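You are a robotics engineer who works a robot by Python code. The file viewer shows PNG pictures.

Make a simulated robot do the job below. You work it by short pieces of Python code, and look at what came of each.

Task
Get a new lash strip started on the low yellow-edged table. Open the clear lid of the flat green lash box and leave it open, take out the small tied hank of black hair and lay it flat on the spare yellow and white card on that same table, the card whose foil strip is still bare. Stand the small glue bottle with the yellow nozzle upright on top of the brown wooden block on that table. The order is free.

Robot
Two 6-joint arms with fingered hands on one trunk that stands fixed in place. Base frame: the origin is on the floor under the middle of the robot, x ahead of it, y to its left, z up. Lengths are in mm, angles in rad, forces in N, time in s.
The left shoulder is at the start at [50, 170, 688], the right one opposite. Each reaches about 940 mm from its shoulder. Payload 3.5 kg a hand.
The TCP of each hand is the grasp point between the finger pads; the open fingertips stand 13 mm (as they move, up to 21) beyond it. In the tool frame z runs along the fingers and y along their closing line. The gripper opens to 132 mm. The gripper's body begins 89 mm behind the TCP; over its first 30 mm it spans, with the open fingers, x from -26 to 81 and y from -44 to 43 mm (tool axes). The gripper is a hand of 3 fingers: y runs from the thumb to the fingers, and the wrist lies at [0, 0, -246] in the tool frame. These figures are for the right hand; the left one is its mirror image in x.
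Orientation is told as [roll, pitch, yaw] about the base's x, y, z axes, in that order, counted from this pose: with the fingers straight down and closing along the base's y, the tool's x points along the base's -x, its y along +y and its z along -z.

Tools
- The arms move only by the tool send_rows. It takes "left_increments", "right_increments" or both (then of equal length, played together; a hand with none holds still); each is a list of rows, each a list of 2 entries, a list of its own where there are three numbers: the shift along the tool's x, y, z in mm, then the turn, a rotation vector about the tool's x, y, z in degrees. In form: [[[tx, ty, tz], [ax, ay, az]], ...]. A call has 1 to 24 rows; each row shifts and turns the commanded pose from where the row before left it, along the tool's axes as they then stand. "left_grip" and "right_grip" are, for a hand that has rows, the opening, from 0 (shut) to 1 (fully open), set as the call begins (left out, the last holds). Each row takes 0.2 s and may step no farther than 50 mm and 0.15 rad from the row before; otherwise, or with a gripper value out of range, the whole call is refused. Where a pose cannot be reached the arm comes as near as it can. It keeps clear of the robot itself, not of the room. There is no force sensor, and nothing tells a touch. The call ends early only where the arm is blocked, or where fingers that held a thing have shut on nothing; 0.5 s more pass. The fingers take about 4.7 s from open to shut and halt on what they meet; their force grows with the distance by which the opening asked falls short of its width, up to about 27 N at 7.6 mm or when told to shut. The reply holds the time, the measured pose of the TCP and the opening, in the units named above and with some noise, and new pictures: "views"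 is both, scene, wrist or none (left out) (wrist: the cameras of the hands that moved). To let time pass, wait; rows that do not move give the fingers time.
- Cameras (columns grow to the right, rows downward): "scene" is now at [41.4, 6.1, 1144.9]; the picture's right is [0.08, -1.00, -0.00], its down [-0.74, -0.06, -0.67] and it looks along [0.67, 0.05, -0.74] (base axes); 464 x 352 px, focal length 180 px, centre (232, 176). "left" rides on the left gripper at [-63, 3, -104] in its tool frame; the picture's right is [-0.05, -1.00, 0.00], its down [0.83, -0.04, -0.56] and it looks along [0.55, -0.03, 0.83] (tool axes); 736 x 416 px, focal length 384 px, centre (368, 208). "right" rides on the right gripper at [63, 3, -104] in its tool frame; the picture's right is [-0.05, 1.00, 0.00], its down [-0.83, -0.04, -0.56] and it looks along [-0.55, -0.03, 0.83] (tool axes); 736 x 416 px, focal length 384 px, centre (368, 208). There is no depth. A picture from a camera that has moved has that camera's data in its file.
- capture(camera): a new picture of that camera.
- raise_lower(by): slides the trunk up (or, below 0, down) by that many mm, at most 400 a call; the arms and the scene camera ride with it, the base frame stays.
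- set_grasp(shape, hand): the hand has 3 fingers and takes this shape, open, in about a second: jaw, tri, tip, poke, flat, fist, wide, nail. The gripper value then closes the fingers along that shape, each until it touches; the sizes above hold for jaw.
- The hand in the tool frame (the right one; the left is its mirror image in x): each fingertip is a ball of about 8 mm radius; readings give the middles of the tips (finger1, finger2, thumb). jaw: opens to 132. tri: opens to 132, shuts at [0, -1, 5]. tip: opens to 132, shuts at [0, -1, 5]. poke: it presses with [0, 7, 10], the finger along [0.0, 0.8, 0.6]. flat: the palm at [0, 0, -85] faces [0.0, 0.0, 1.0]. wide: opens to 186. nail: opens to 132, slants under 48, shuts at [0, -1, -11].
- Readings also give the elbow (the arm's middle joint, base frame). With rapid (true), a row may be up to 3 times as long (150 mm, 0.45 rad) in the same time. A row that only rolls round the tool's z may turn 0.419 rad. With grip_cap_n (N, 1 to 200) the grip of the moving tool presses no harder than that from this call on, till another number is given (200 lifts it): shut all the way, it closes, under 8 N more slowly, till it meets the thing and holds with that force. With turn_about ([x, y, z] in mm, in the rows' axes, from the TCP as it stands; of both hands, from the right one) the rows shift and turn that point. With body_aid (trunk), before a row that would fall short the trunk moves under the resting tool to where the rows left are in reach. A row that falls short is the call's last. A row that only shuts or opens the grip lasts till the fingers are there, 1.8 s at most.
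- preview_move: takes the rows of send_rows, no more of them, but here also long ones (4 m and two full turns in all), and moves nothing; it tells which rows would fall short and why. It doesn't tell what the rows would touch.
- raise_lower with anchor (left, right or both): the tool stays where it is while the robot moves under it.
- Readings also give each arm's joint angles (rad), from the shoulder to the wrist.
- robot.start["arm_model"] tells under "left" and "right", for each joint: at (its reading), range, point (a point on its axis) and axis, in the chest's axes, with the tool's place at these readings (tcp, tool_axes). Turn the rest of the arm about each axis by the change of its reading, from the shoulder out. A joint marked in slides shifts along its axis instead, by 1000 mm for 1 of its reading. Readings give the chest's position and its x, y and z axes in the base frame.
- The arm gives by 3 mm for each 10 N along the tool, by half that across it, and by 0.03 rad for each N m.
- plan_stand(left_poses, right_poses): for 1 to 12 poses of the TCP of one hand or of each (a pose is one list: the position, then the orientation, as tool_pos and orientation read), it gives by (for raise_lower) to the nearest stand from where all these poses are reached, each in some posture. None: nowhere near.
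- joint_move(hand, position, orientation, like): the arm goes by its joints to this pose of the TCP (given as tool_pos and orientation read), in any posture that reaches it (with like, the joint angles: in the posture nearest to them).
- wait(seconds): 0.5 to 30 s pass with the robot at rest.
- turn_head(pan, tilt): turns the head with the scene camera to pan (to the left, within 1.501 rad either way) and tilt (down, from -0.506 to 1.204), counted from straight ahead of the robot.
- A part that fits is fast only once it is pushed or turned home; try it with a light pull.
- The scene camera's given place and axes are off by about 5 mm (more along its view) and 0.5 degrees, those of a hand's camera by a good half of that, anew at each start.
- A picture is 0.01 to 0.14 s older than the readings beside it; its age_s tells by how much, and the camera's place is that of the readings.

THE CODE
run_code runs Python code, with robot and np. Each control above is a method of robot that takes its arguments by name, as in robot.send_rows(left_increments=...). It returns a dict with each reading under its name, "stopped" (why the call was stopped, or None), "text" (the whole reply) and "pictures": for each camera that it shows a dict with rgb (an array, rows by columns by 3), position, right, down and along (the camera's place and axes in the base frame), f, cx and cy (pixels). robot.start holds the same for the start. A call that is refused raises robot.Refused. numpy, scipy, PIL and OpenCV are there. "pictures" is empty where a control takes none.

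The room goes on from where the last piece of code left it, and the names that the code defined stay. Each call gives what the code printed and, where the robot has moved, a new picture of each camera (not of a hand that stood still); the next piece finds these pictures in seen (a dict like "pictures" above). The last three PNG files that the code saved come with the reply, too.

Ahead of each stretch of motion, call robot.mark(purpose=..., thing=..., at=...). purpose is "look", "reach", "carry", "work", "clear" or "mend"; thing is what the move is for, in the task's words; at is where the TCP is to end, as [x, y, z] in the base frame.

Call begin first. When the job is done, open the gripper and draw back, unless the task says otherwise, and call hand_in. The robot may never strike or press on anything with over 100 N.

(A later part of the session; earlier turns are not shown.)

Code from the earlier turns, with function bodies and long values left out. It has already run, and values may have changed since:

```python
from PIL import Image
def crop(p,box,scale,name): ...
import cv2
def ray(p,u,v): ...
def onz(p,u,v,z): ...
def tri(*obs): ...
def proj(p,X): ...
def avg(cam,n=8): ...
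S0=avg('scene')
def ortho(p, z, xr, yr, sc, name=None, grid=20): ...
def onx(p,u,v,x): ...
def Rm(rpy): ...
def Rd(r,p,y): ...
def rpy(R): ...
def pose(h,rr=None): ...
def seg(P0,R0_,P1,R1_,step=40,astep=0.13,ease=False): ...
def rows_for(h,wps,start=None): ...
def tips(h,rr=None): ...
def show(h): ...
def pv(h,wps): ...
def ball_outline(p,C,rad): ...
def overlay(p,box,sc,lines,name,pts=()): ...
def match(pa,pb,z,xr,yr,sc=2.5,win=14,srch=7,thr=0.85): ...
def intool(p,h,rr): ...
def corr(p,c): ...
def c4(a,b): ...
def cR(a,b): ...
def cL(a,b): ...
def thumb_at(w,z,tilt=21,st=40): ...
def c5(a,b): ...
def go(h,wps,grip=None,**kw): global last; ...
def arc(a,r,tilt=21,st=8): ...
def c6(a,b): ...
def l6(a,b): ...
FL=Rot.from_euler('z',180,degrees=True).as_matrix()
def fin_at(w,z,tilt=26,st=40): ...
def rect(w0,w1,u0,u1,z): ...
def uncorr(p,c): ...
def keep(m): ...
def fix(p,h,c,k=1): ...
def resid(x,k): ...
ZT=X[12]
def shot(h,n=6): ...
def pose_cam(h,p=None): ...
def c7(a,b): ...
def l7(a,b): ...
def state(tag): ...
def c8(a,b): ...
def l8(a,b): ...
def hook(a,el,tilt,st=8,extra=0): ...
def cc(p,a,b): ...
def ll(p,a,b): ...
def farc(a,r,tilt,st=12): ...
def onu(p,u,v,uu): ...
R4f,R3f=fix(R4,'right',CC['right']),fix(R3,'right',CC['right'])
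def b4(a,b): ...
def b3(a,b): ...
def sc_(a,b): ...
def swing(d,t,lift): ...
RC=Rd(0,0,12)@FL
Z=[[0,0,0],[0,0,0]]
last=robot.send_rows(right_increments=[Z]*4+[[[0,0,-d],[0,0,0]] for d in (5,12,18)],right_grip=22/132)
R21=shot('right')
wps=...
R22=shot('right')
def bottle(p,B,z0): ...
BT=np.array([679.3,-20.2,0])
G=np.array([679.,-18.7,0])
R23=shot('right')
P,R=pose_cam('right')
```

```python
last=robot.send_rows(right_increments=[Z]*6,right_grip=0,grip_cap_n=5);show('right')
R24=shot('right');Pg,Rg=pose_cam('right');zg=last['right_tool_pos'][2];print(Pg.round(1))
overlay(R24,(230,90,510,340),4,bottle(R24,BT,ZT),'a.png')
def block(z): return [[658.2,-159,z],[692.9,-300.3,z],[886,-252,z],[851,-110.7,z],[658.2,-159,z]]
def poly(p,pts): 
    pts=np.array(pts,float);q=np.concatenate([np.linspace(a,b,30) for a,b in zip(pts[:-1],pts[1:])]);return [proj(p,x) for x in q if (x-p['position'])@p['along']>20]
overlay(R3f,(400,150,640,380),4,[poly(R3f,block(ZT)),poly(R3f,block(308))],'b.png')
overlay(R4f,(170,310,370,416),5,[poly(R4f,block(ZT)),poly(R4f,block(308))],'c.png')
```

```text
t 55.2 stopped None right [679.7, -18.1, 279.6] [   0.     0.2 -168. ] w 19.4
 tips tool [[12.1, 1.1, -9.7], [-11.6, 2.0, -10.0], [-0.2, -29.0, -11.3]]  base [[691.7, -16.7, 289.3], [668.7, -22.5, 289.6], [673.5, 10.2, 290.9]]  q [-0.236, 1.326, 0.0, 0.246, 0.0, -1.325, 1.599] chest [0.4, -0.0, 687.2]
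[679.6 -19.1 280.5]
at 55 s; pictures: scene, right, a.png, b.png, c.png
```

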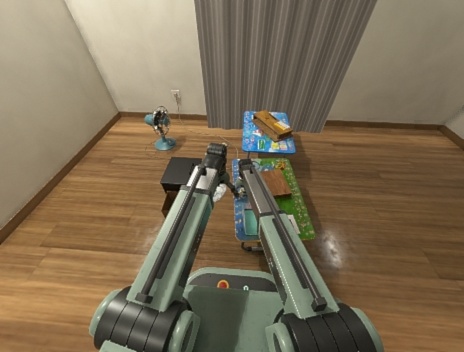

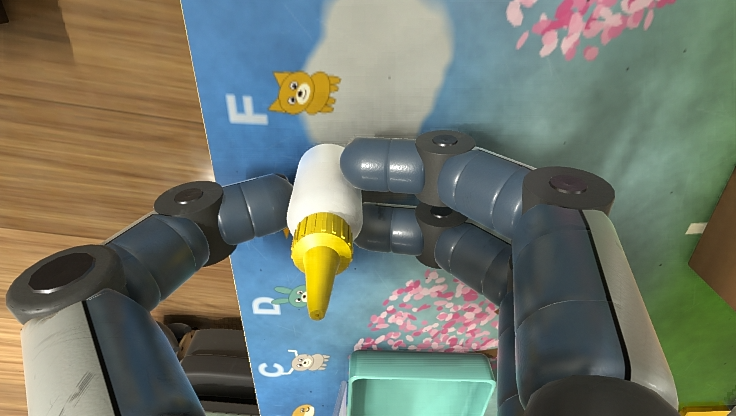

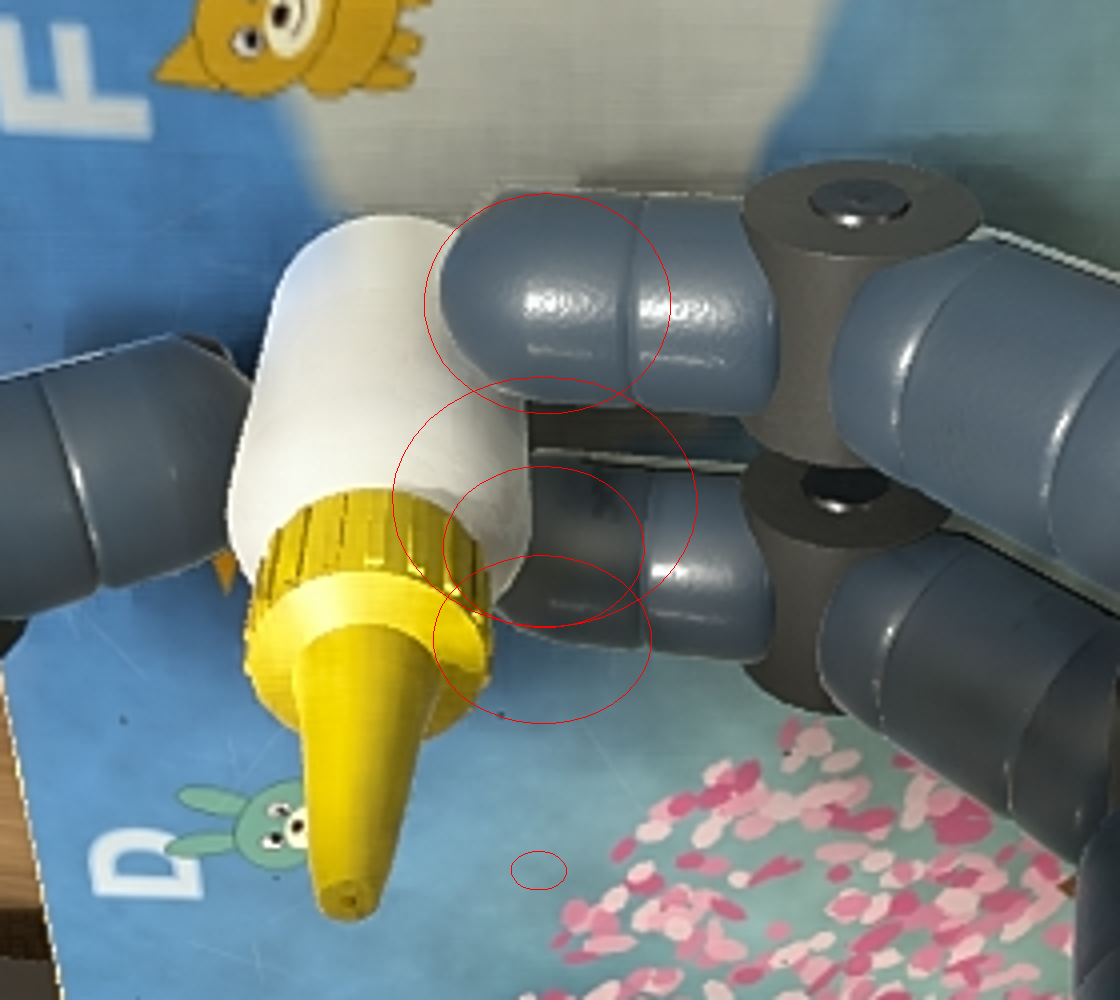

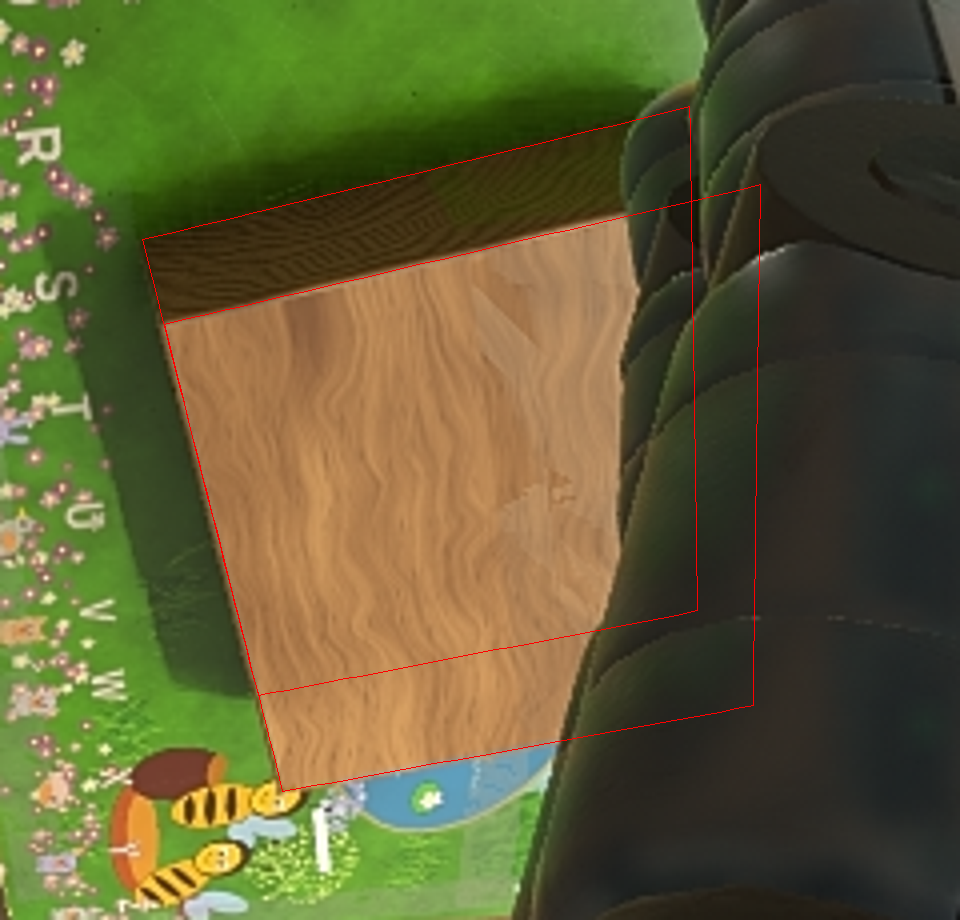

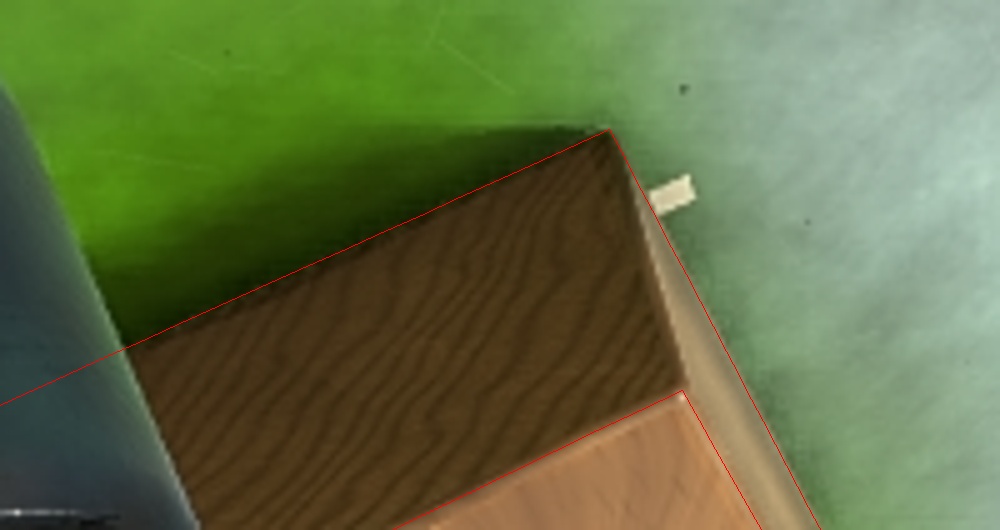

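```python
def q(p,a,b): return (p,230+a/4,90+b/4)
print('before tip',onz(*q(R23,551,887),335).round(1),'base rim',onz(*q(R23,547,196),ZT).round(1))
print('after tip',onz(*q(R24,350,900),335).round(1),'base rim',onz(*q(R24,393,215),ZT).round(1))
import time;time.sleep(1.0)
R25=shot('right');B2=onz(*q(R24,350,900),335)+(BT-onz(*q(R23,551,887),335))
overlay(R25,(230,90,510,340),4,bottle(R25,B2,ZT),'a.png');print(B2,np.abs(R25['rgb']-R24['rgb']).mean())
```

```text
before tip [679.2 -21.  335. ] base rim [690.  -18.6 269.4]
after tip [676.2 -10.3 335. ] base rim [686.2  -5.7 269.4]
[676.29407081  -9.5257594    0.        ] 0.86769011577945
at 55 s; pictures: a.png
```

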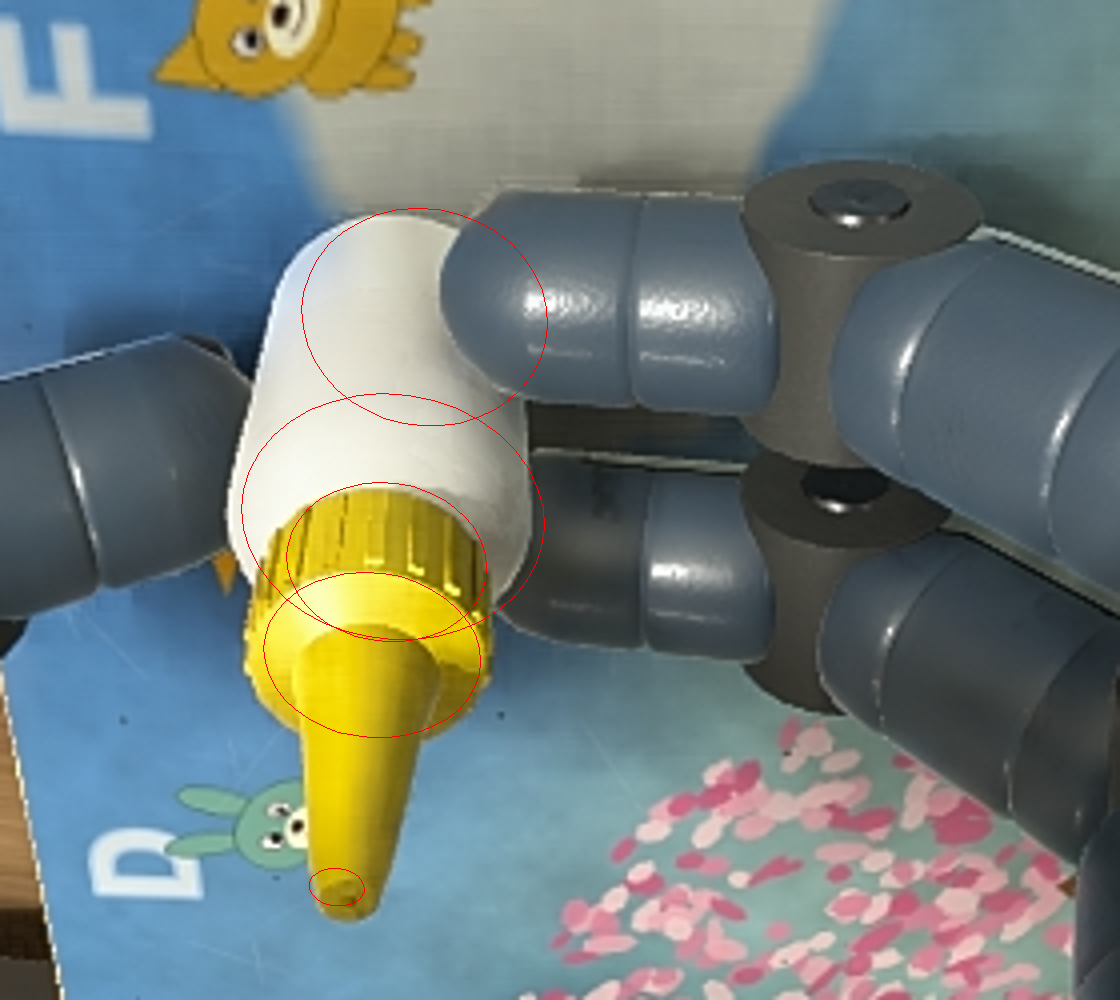

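```python
RB=Rd(-1.8,0,12)@FL;D=np.array([726,-224,0.])
P,R=pose_cam('right')
wps=[(P+[0,0,10],R,5),(P+[1,-5,42],R,16),(P+[8,-36,64],RC,22),(np.array([718,-190,348.]),RB,32),(D+[-1,5,338],RB,18),(D+[0,0,326],RB,7)]
robot.mark(purpose="carry",thing="small glue bottle with the yellow nozzle",at=[726,-224,319])
go('right',wps)
R26=shot('right');P,R=pose_cam('right');print(P.round(1),np.degrees(rpy(R)).round(2))
Bt=Rg.T@(np.array([675.6,-7.4,ZT])-Pg);Bn=P+R@Bt;print('bottle base',Bn)
overlay(R26,(230,90,510,340),4,bottle(R26,Bn,Bn[2]),'a.png')
overlay(R26,(0,0,736,416),1.7,[poly(R26,block(308.3))],'b.png')
```

```text
t 58.9 stopped None right [724.4, -224.8, 325.7] [   1.7   -0.4 -168. ] w 19.3
 tips tool [[12.1, 1.1, -9.7], [-11.6, 2.0, -10.0], [0.4, -29.0, -12.2]]  base [[736.5, -223.1, 335.3], [713.5, -228.8, 335.8], [718.8, -196.0, 337.0]]  q [0.07, 1.401, 0.0, 0.265, -0.031, -1.398, 1.299] chest [0.5, -0.2, 687.1]
[ 724.6 -225.3  325.7] [   1.55   -0.29 -168.21]
bottle base [ 720.64693067 -213.98677815  314.18059424]
at 59 s; pictures: scene, right, a.png, b.png
```

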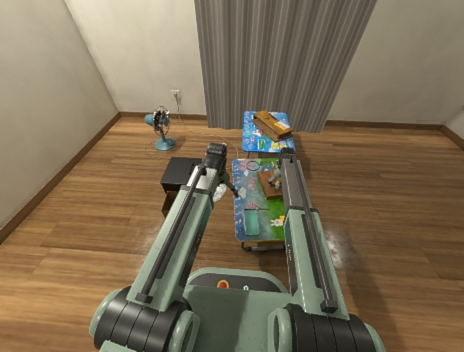

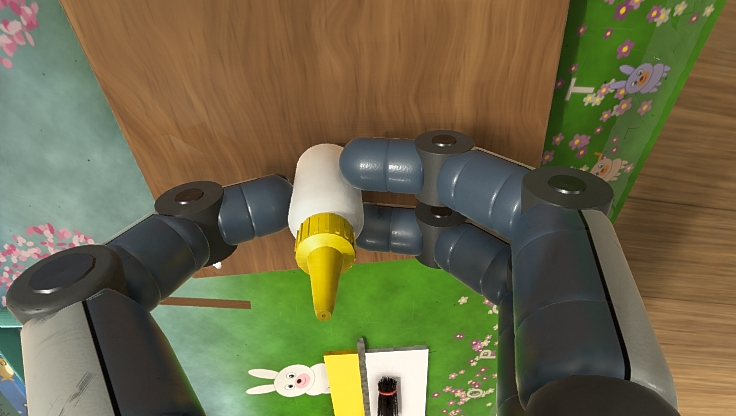

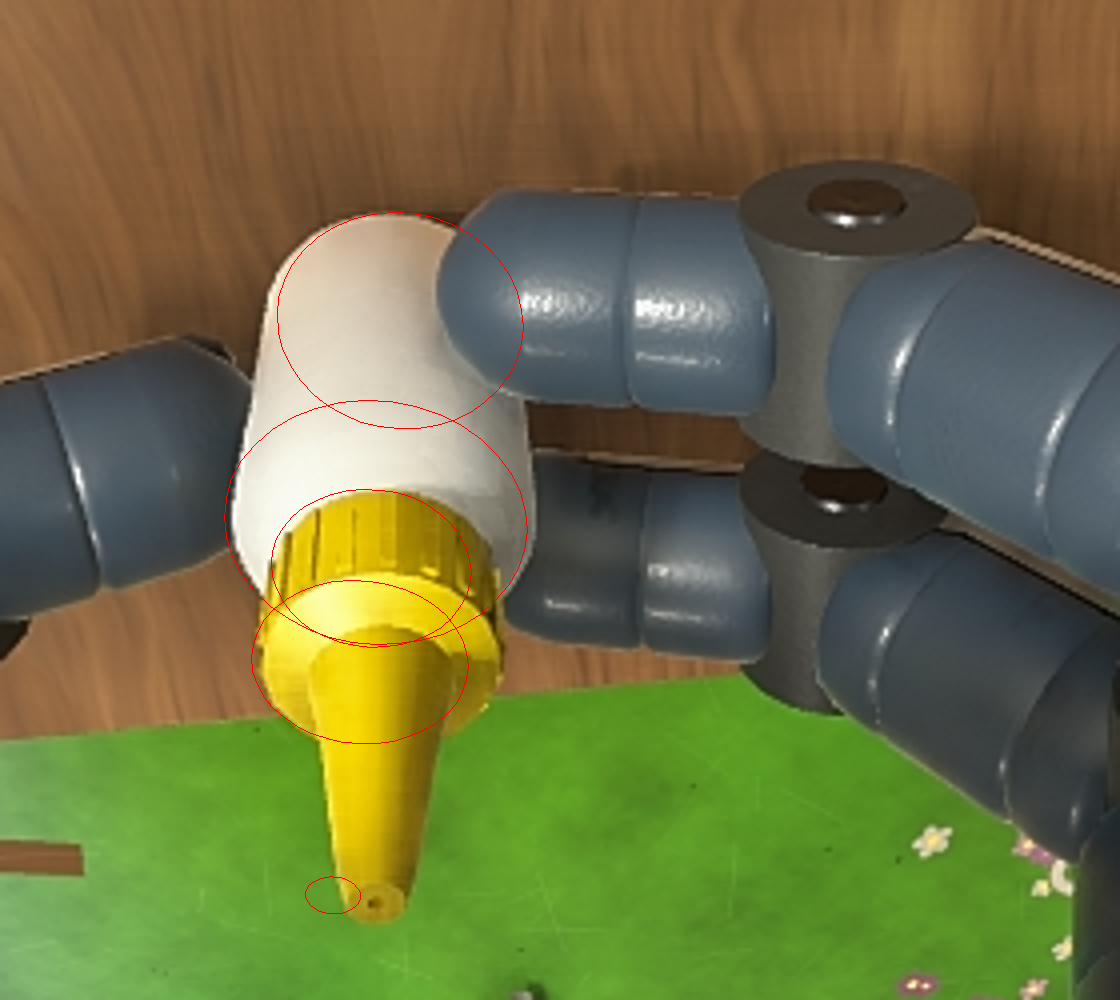

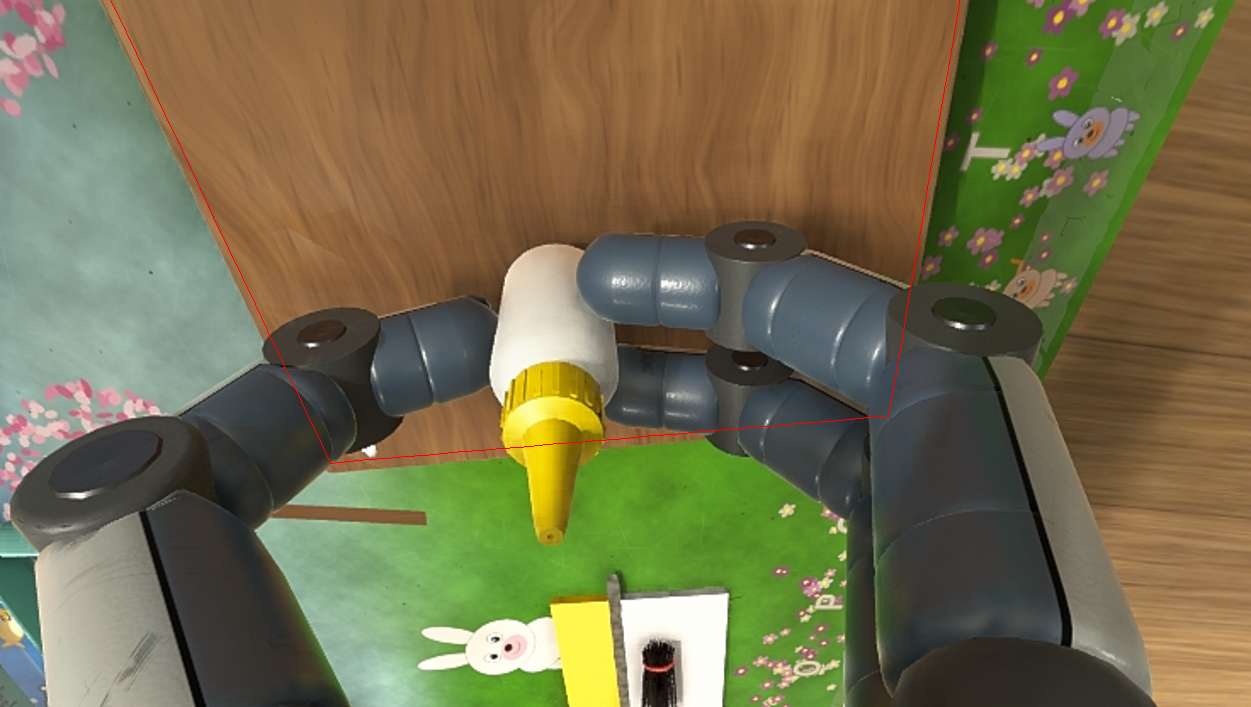

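```python
RB=Rd(-3.8,0,12)@FL
go('right',[(P+[0,0,-5],RB,1.7)])
R27=shot('right');P,R=pose_cam('right');print(P.round(1),np.degrees(rpy(R)).round(2))
Bn=P+R@(Bt+[0,-0.8,0]);print('bottle base',Bn)
overlay(R27,(230,90,510,340),4,bottle(R27,Bn,Bn[2]),'a.png')
overlay(R27,(0,0,736,416),1.7,[poly(R27,block(308.3))],'b.png')
```

```text
t 59.9 stopped None right [725.3, -225.5, 320.4] [   4.1   -0.1 -167.9] w 19.3
 tips tool [[12.1, 1.1, -9.7], [-11.6, 2.0, -10.0], [0.4, -29.0, -12.2]]  base [[737.2, -223.4, 330.1], [714.2, -229.2, 330.5], [719.5, -196.3, 330.5]]  q [0.056, 1.393, 0.0, 0.264, -0.07, -1.377, 1.318] chest [0.5, -0.2, 687.2]
[ 724.6 -225.3  320.1] [   3.9    -0.09 -167.91]
bottle base [ 720.57211491 -213.63353728  308.10980175]
at 60 s; pictures: scene, right, a.png, b.png
```

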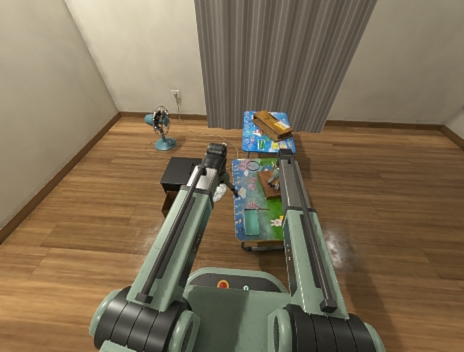

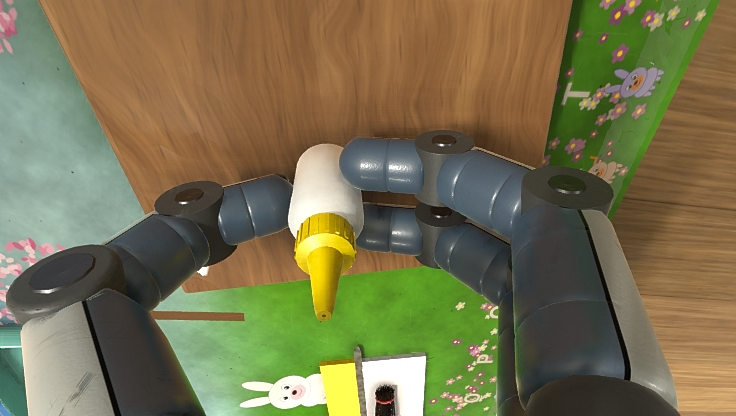

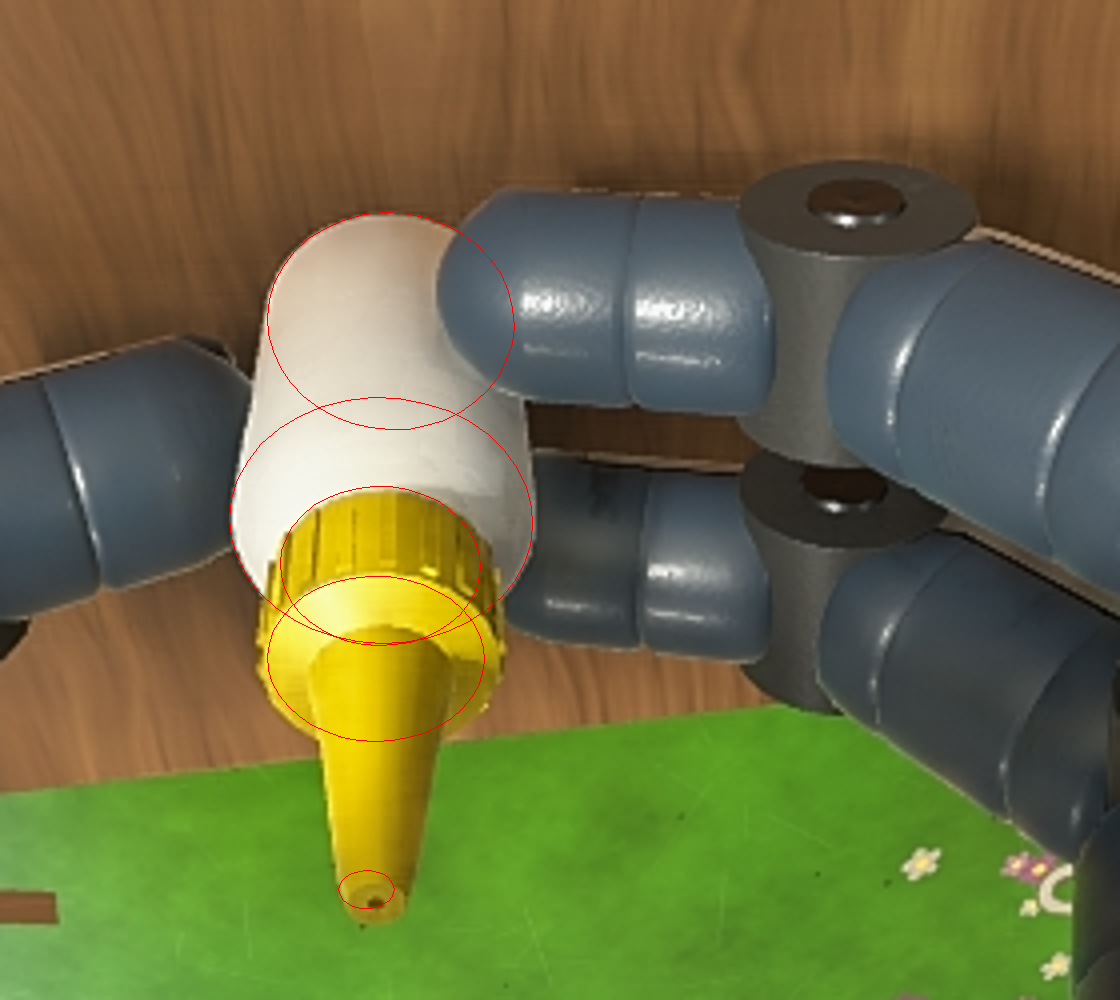

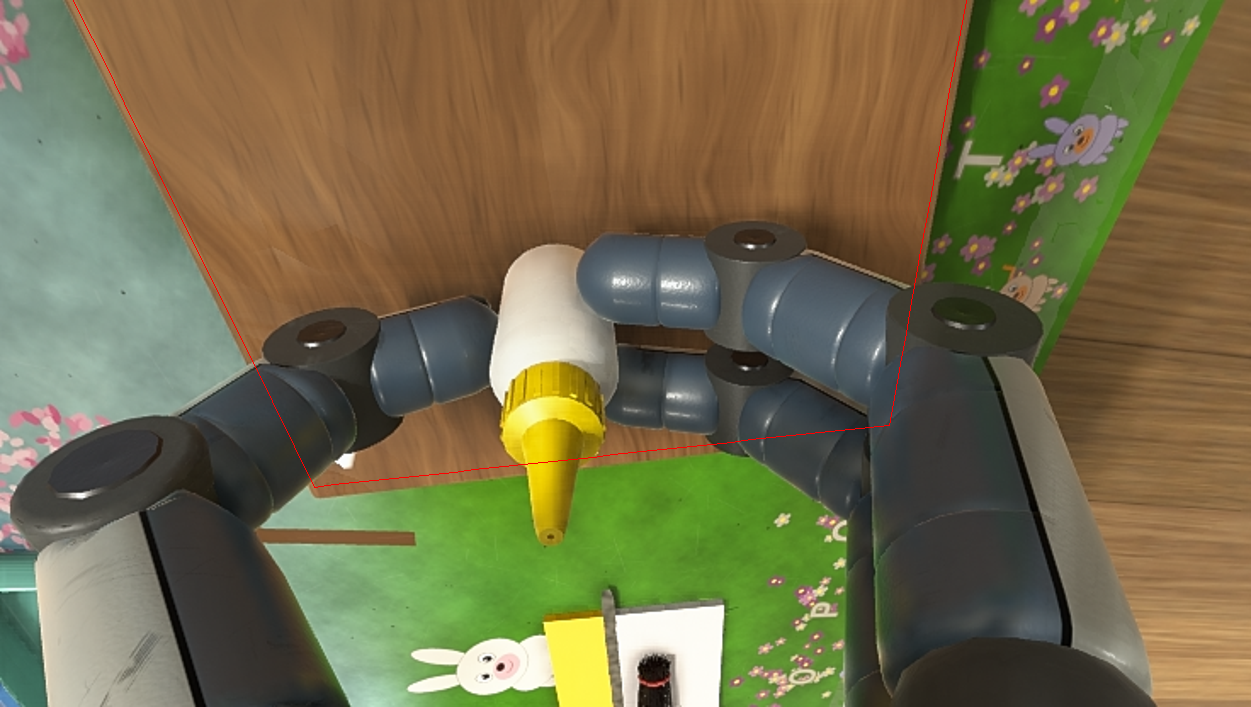

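```python
print('corner',tri((R27,315/1.7,497/1.7),(R4f,170+683/5,310+394/5)))
print('trunk',tri((R27,414/1.7,532/1.7),(R4f,130+288/2.3,629/2.3)))
for m in match(R27,R3f,309,(690,800),(-290,-150),sc=3,thr=0.85): print(tri((R27,*m[2]),(R3f,*m[3])))
a=R26['rgb'][215:325,290:360].mean(2);b=R27['rgb'][215:325,290:360].mean(2)
for nm,bx in dict(cap=(215,250,300,350),f1=(132,160,422,468),th=(184,210,160,220)).items():
    a=R26['rgb'][bx[0]:bx[1],bx[2]:bx[3]].mean(2).astype(np.float32);b=R27['rgb'][bx[0]:bx[1],bx[2]:bx[3]].mean(2).astype(np.float32)
    print(nm,cv2.findTransformECC(a,b,np.eye(2,3,dtype=np.float32),cv2.MOTION_TRANSLATION)[1][:,2])
```

```text
corner (array([ 656.2, -159.3,  309.8]), array([0., 0.]))
trunk (array([ 599.6, -175. ,  270.6]), array([0.4, 0.4]))
cap [ 0.03752212 -0.05421568]
f1 [0.2742464  0.03888747]
th [ 0.11064351 -0.0538279 ]
at 60 s; pictures: none, as the robot has not moved
```

```python
robot.mark(purpose="clear",thing="small glue bottle with the yellow nozzle",at=[690,-240,440])
d=R.T@(np.array([-0.208,0.978,0]))
rows=[Z,Z]+[[(d*1.4).round(3).tolist(),[0,0,0]]]*8
last=robot.send_rows(right_increments=rows,right_grip=47/132);show('right')
R28=shot('right');P,R=pose_cam('right');print(P.round(1),np.degrees(rpy(R)).round(2))
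overlay(R28,(230,90,510,340),4,bottle(R28,Bn,Bn[2]),'a.png')
```

```text
t 63.1 stopped None right [722.8, -214.9, 320.6] [   3.8   -0.1 -168.2] w 49.3
 tips tool [[12.5, 31.0, -11.1], [-12.3, 31.5, -10.8], [-0.5, -38.3, -0.3]]  base [[741.2, -241.9, 333.7], [717.0, -247.5, 333.5], [714.5, -177.6, 318.4]]  q [0.042, 1.395, 0.0, 0.26, -0.066, -1.379, 1.332] chest [0.3, -0.2, 687.2]
[ 722.9 -215.5  322.2] [   3.7    -0.02 -168.05]
at 63 s; pictures: scene, right, a.png
```

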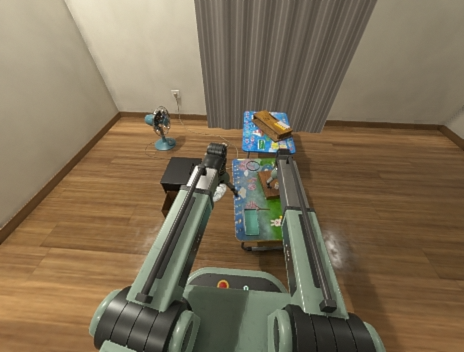

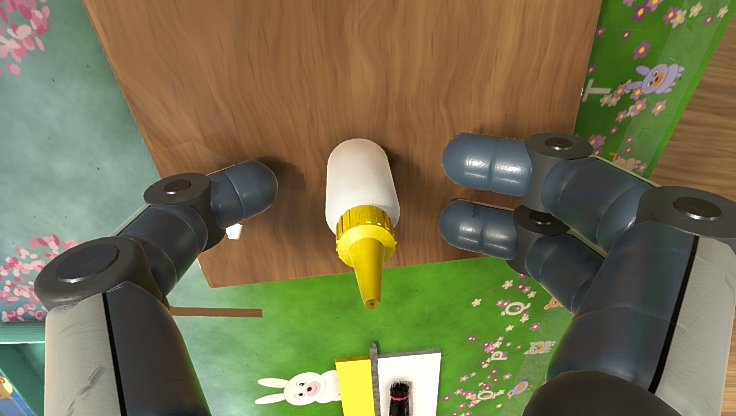

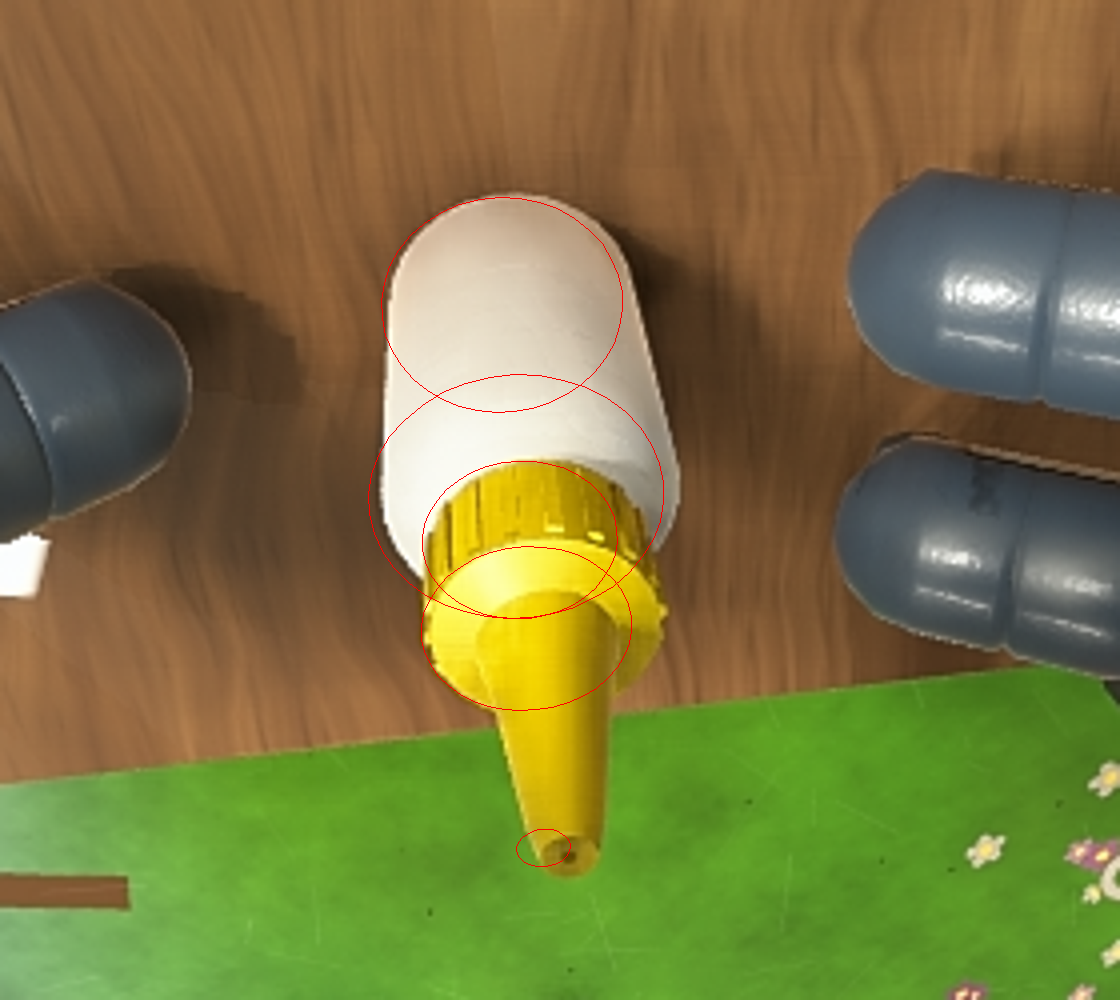

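```python
robot.mark(purpose="clear",thing="small glue bottle with the yellow nozzle",at=[620,-330,480])
go('right',[(P+[0,0,12],R,12),(P+[0,0,75],R,21),(P+[-20,-22,115],RC,26),(np.array([620,-330,480.]),RC,28)],grip=1.0)
Rf=shot('right');Lf=shot('left');Sf=avg('scene',8)
im=np.hstack([S0['rgb'][150:250,222:322],Sf['rgb'][150:250,222:322]]).astype(np.uint8)
Image.fromarray(im).resize((1500,750),Image.BICUBIC).save('a.png')
crop(Lf,(430,0,736,220),3.5,'b.png')
fw=[onz(*ll(Lf,*q_),286.3) for q_ in [(750,0),(577,565)]];print(fw,np.degrees(np.arctan2(*(fw[0]-fw[1])[[1,0]])))
```

```text
t 65.9 stopped None right [619.6, -327.2, 477.9] [   0.4    0.3 -167.7] w 131.3
 tips tool [[12.1, 73.9, 6.4], [-11.7, 74.1, 6.8], [-0.3, -75.4, 4.0]]  base [[647.2, -396.9, 472.1], [624.0, -402.1, 471.6], [603.3, -253.6, 473.4]]  q [0.267, 1.634, 0.0, 0.169, -0.005, -1.627, 1.093] chest [0.4, -0.3, 687.1]
[array([569.3218774 , -98.16963276, 286.3       ]), array([ 446.24874855, -111.83267822,  286.3       ])] 6.334789820830038
at 66 s; pictures: scene, right, a.png, b.png
```

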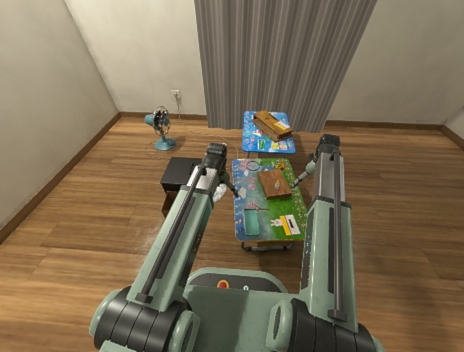

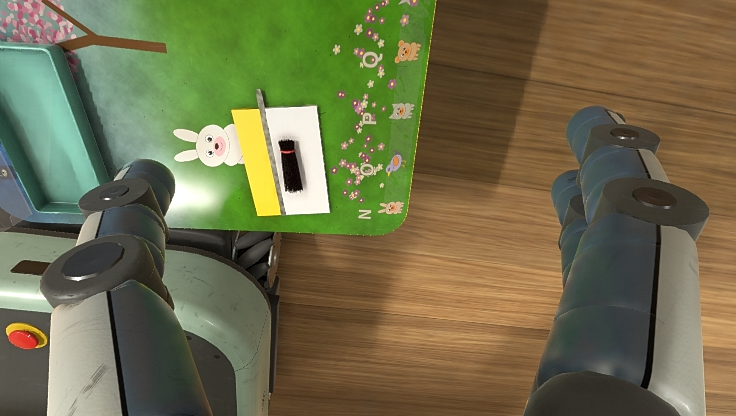

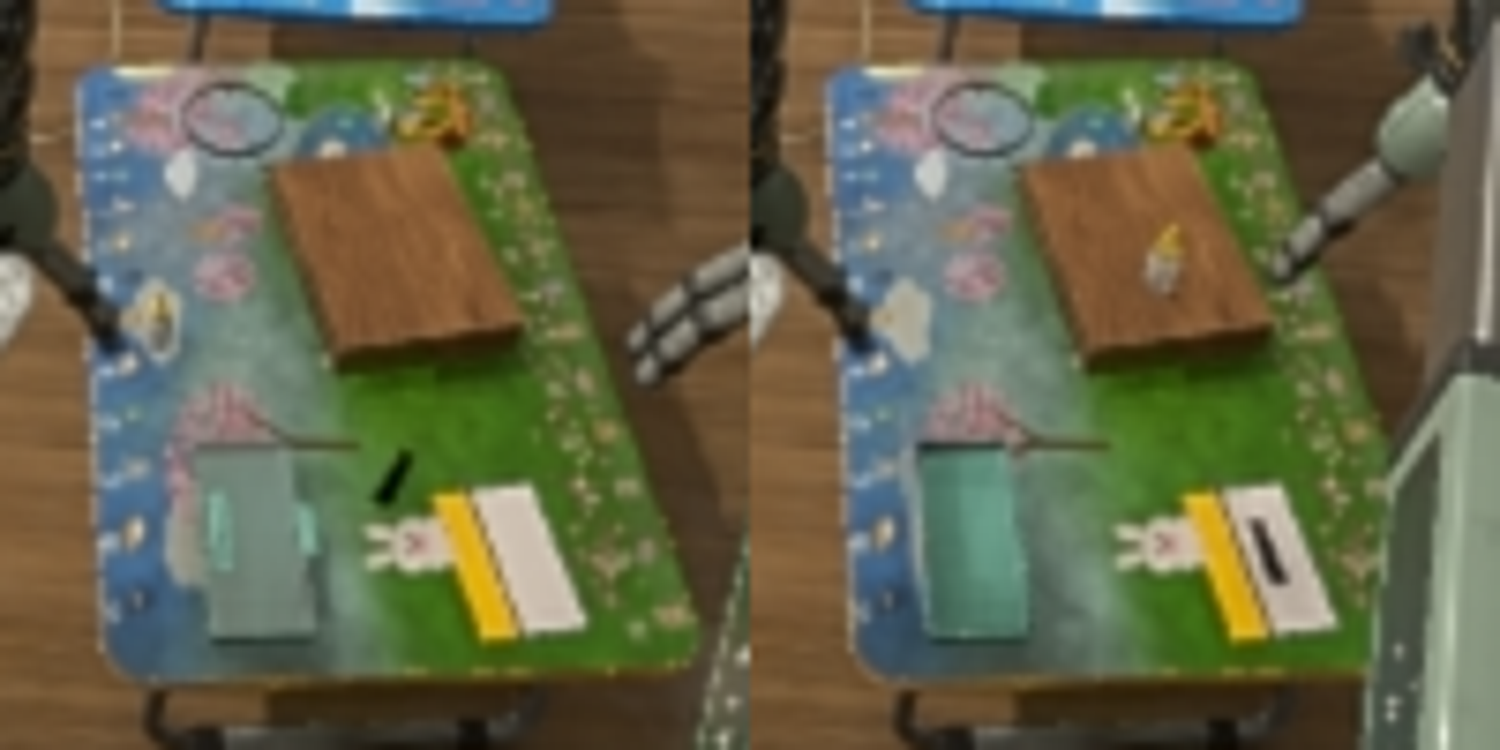

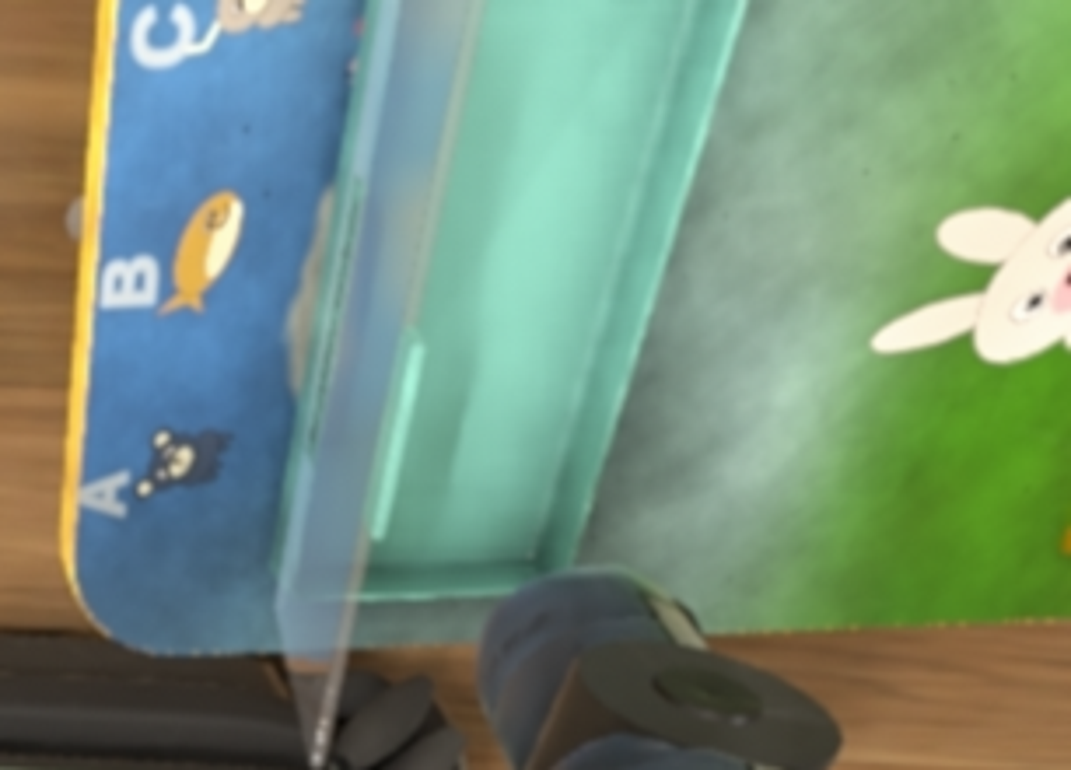

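```python
off=np.mean([np.array([222+697/10,150+430/10])-proj(Sf,[692.9,-300.3,309]),np.array([222+452/10,150+472/10])-proj(Sf,[657,-159,309])],0)
overlay(Sf,(258,165,298,205),22,[np.array(l)+off for l in bottle(Sf,[720.6,-214.3],309)],'a.png');print(off)
```

```text
[-2.23635448 -0.18404937]
at 66 s; pictures: a.png
```

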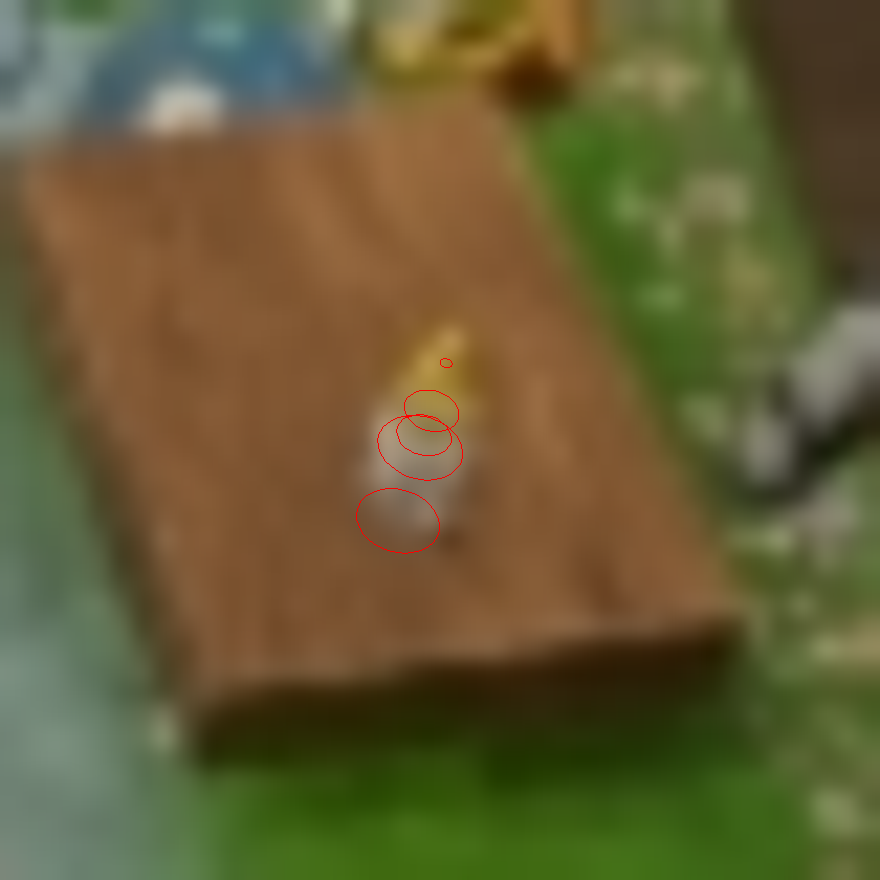

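Request:
hand_in()

```text
Handed in.
```

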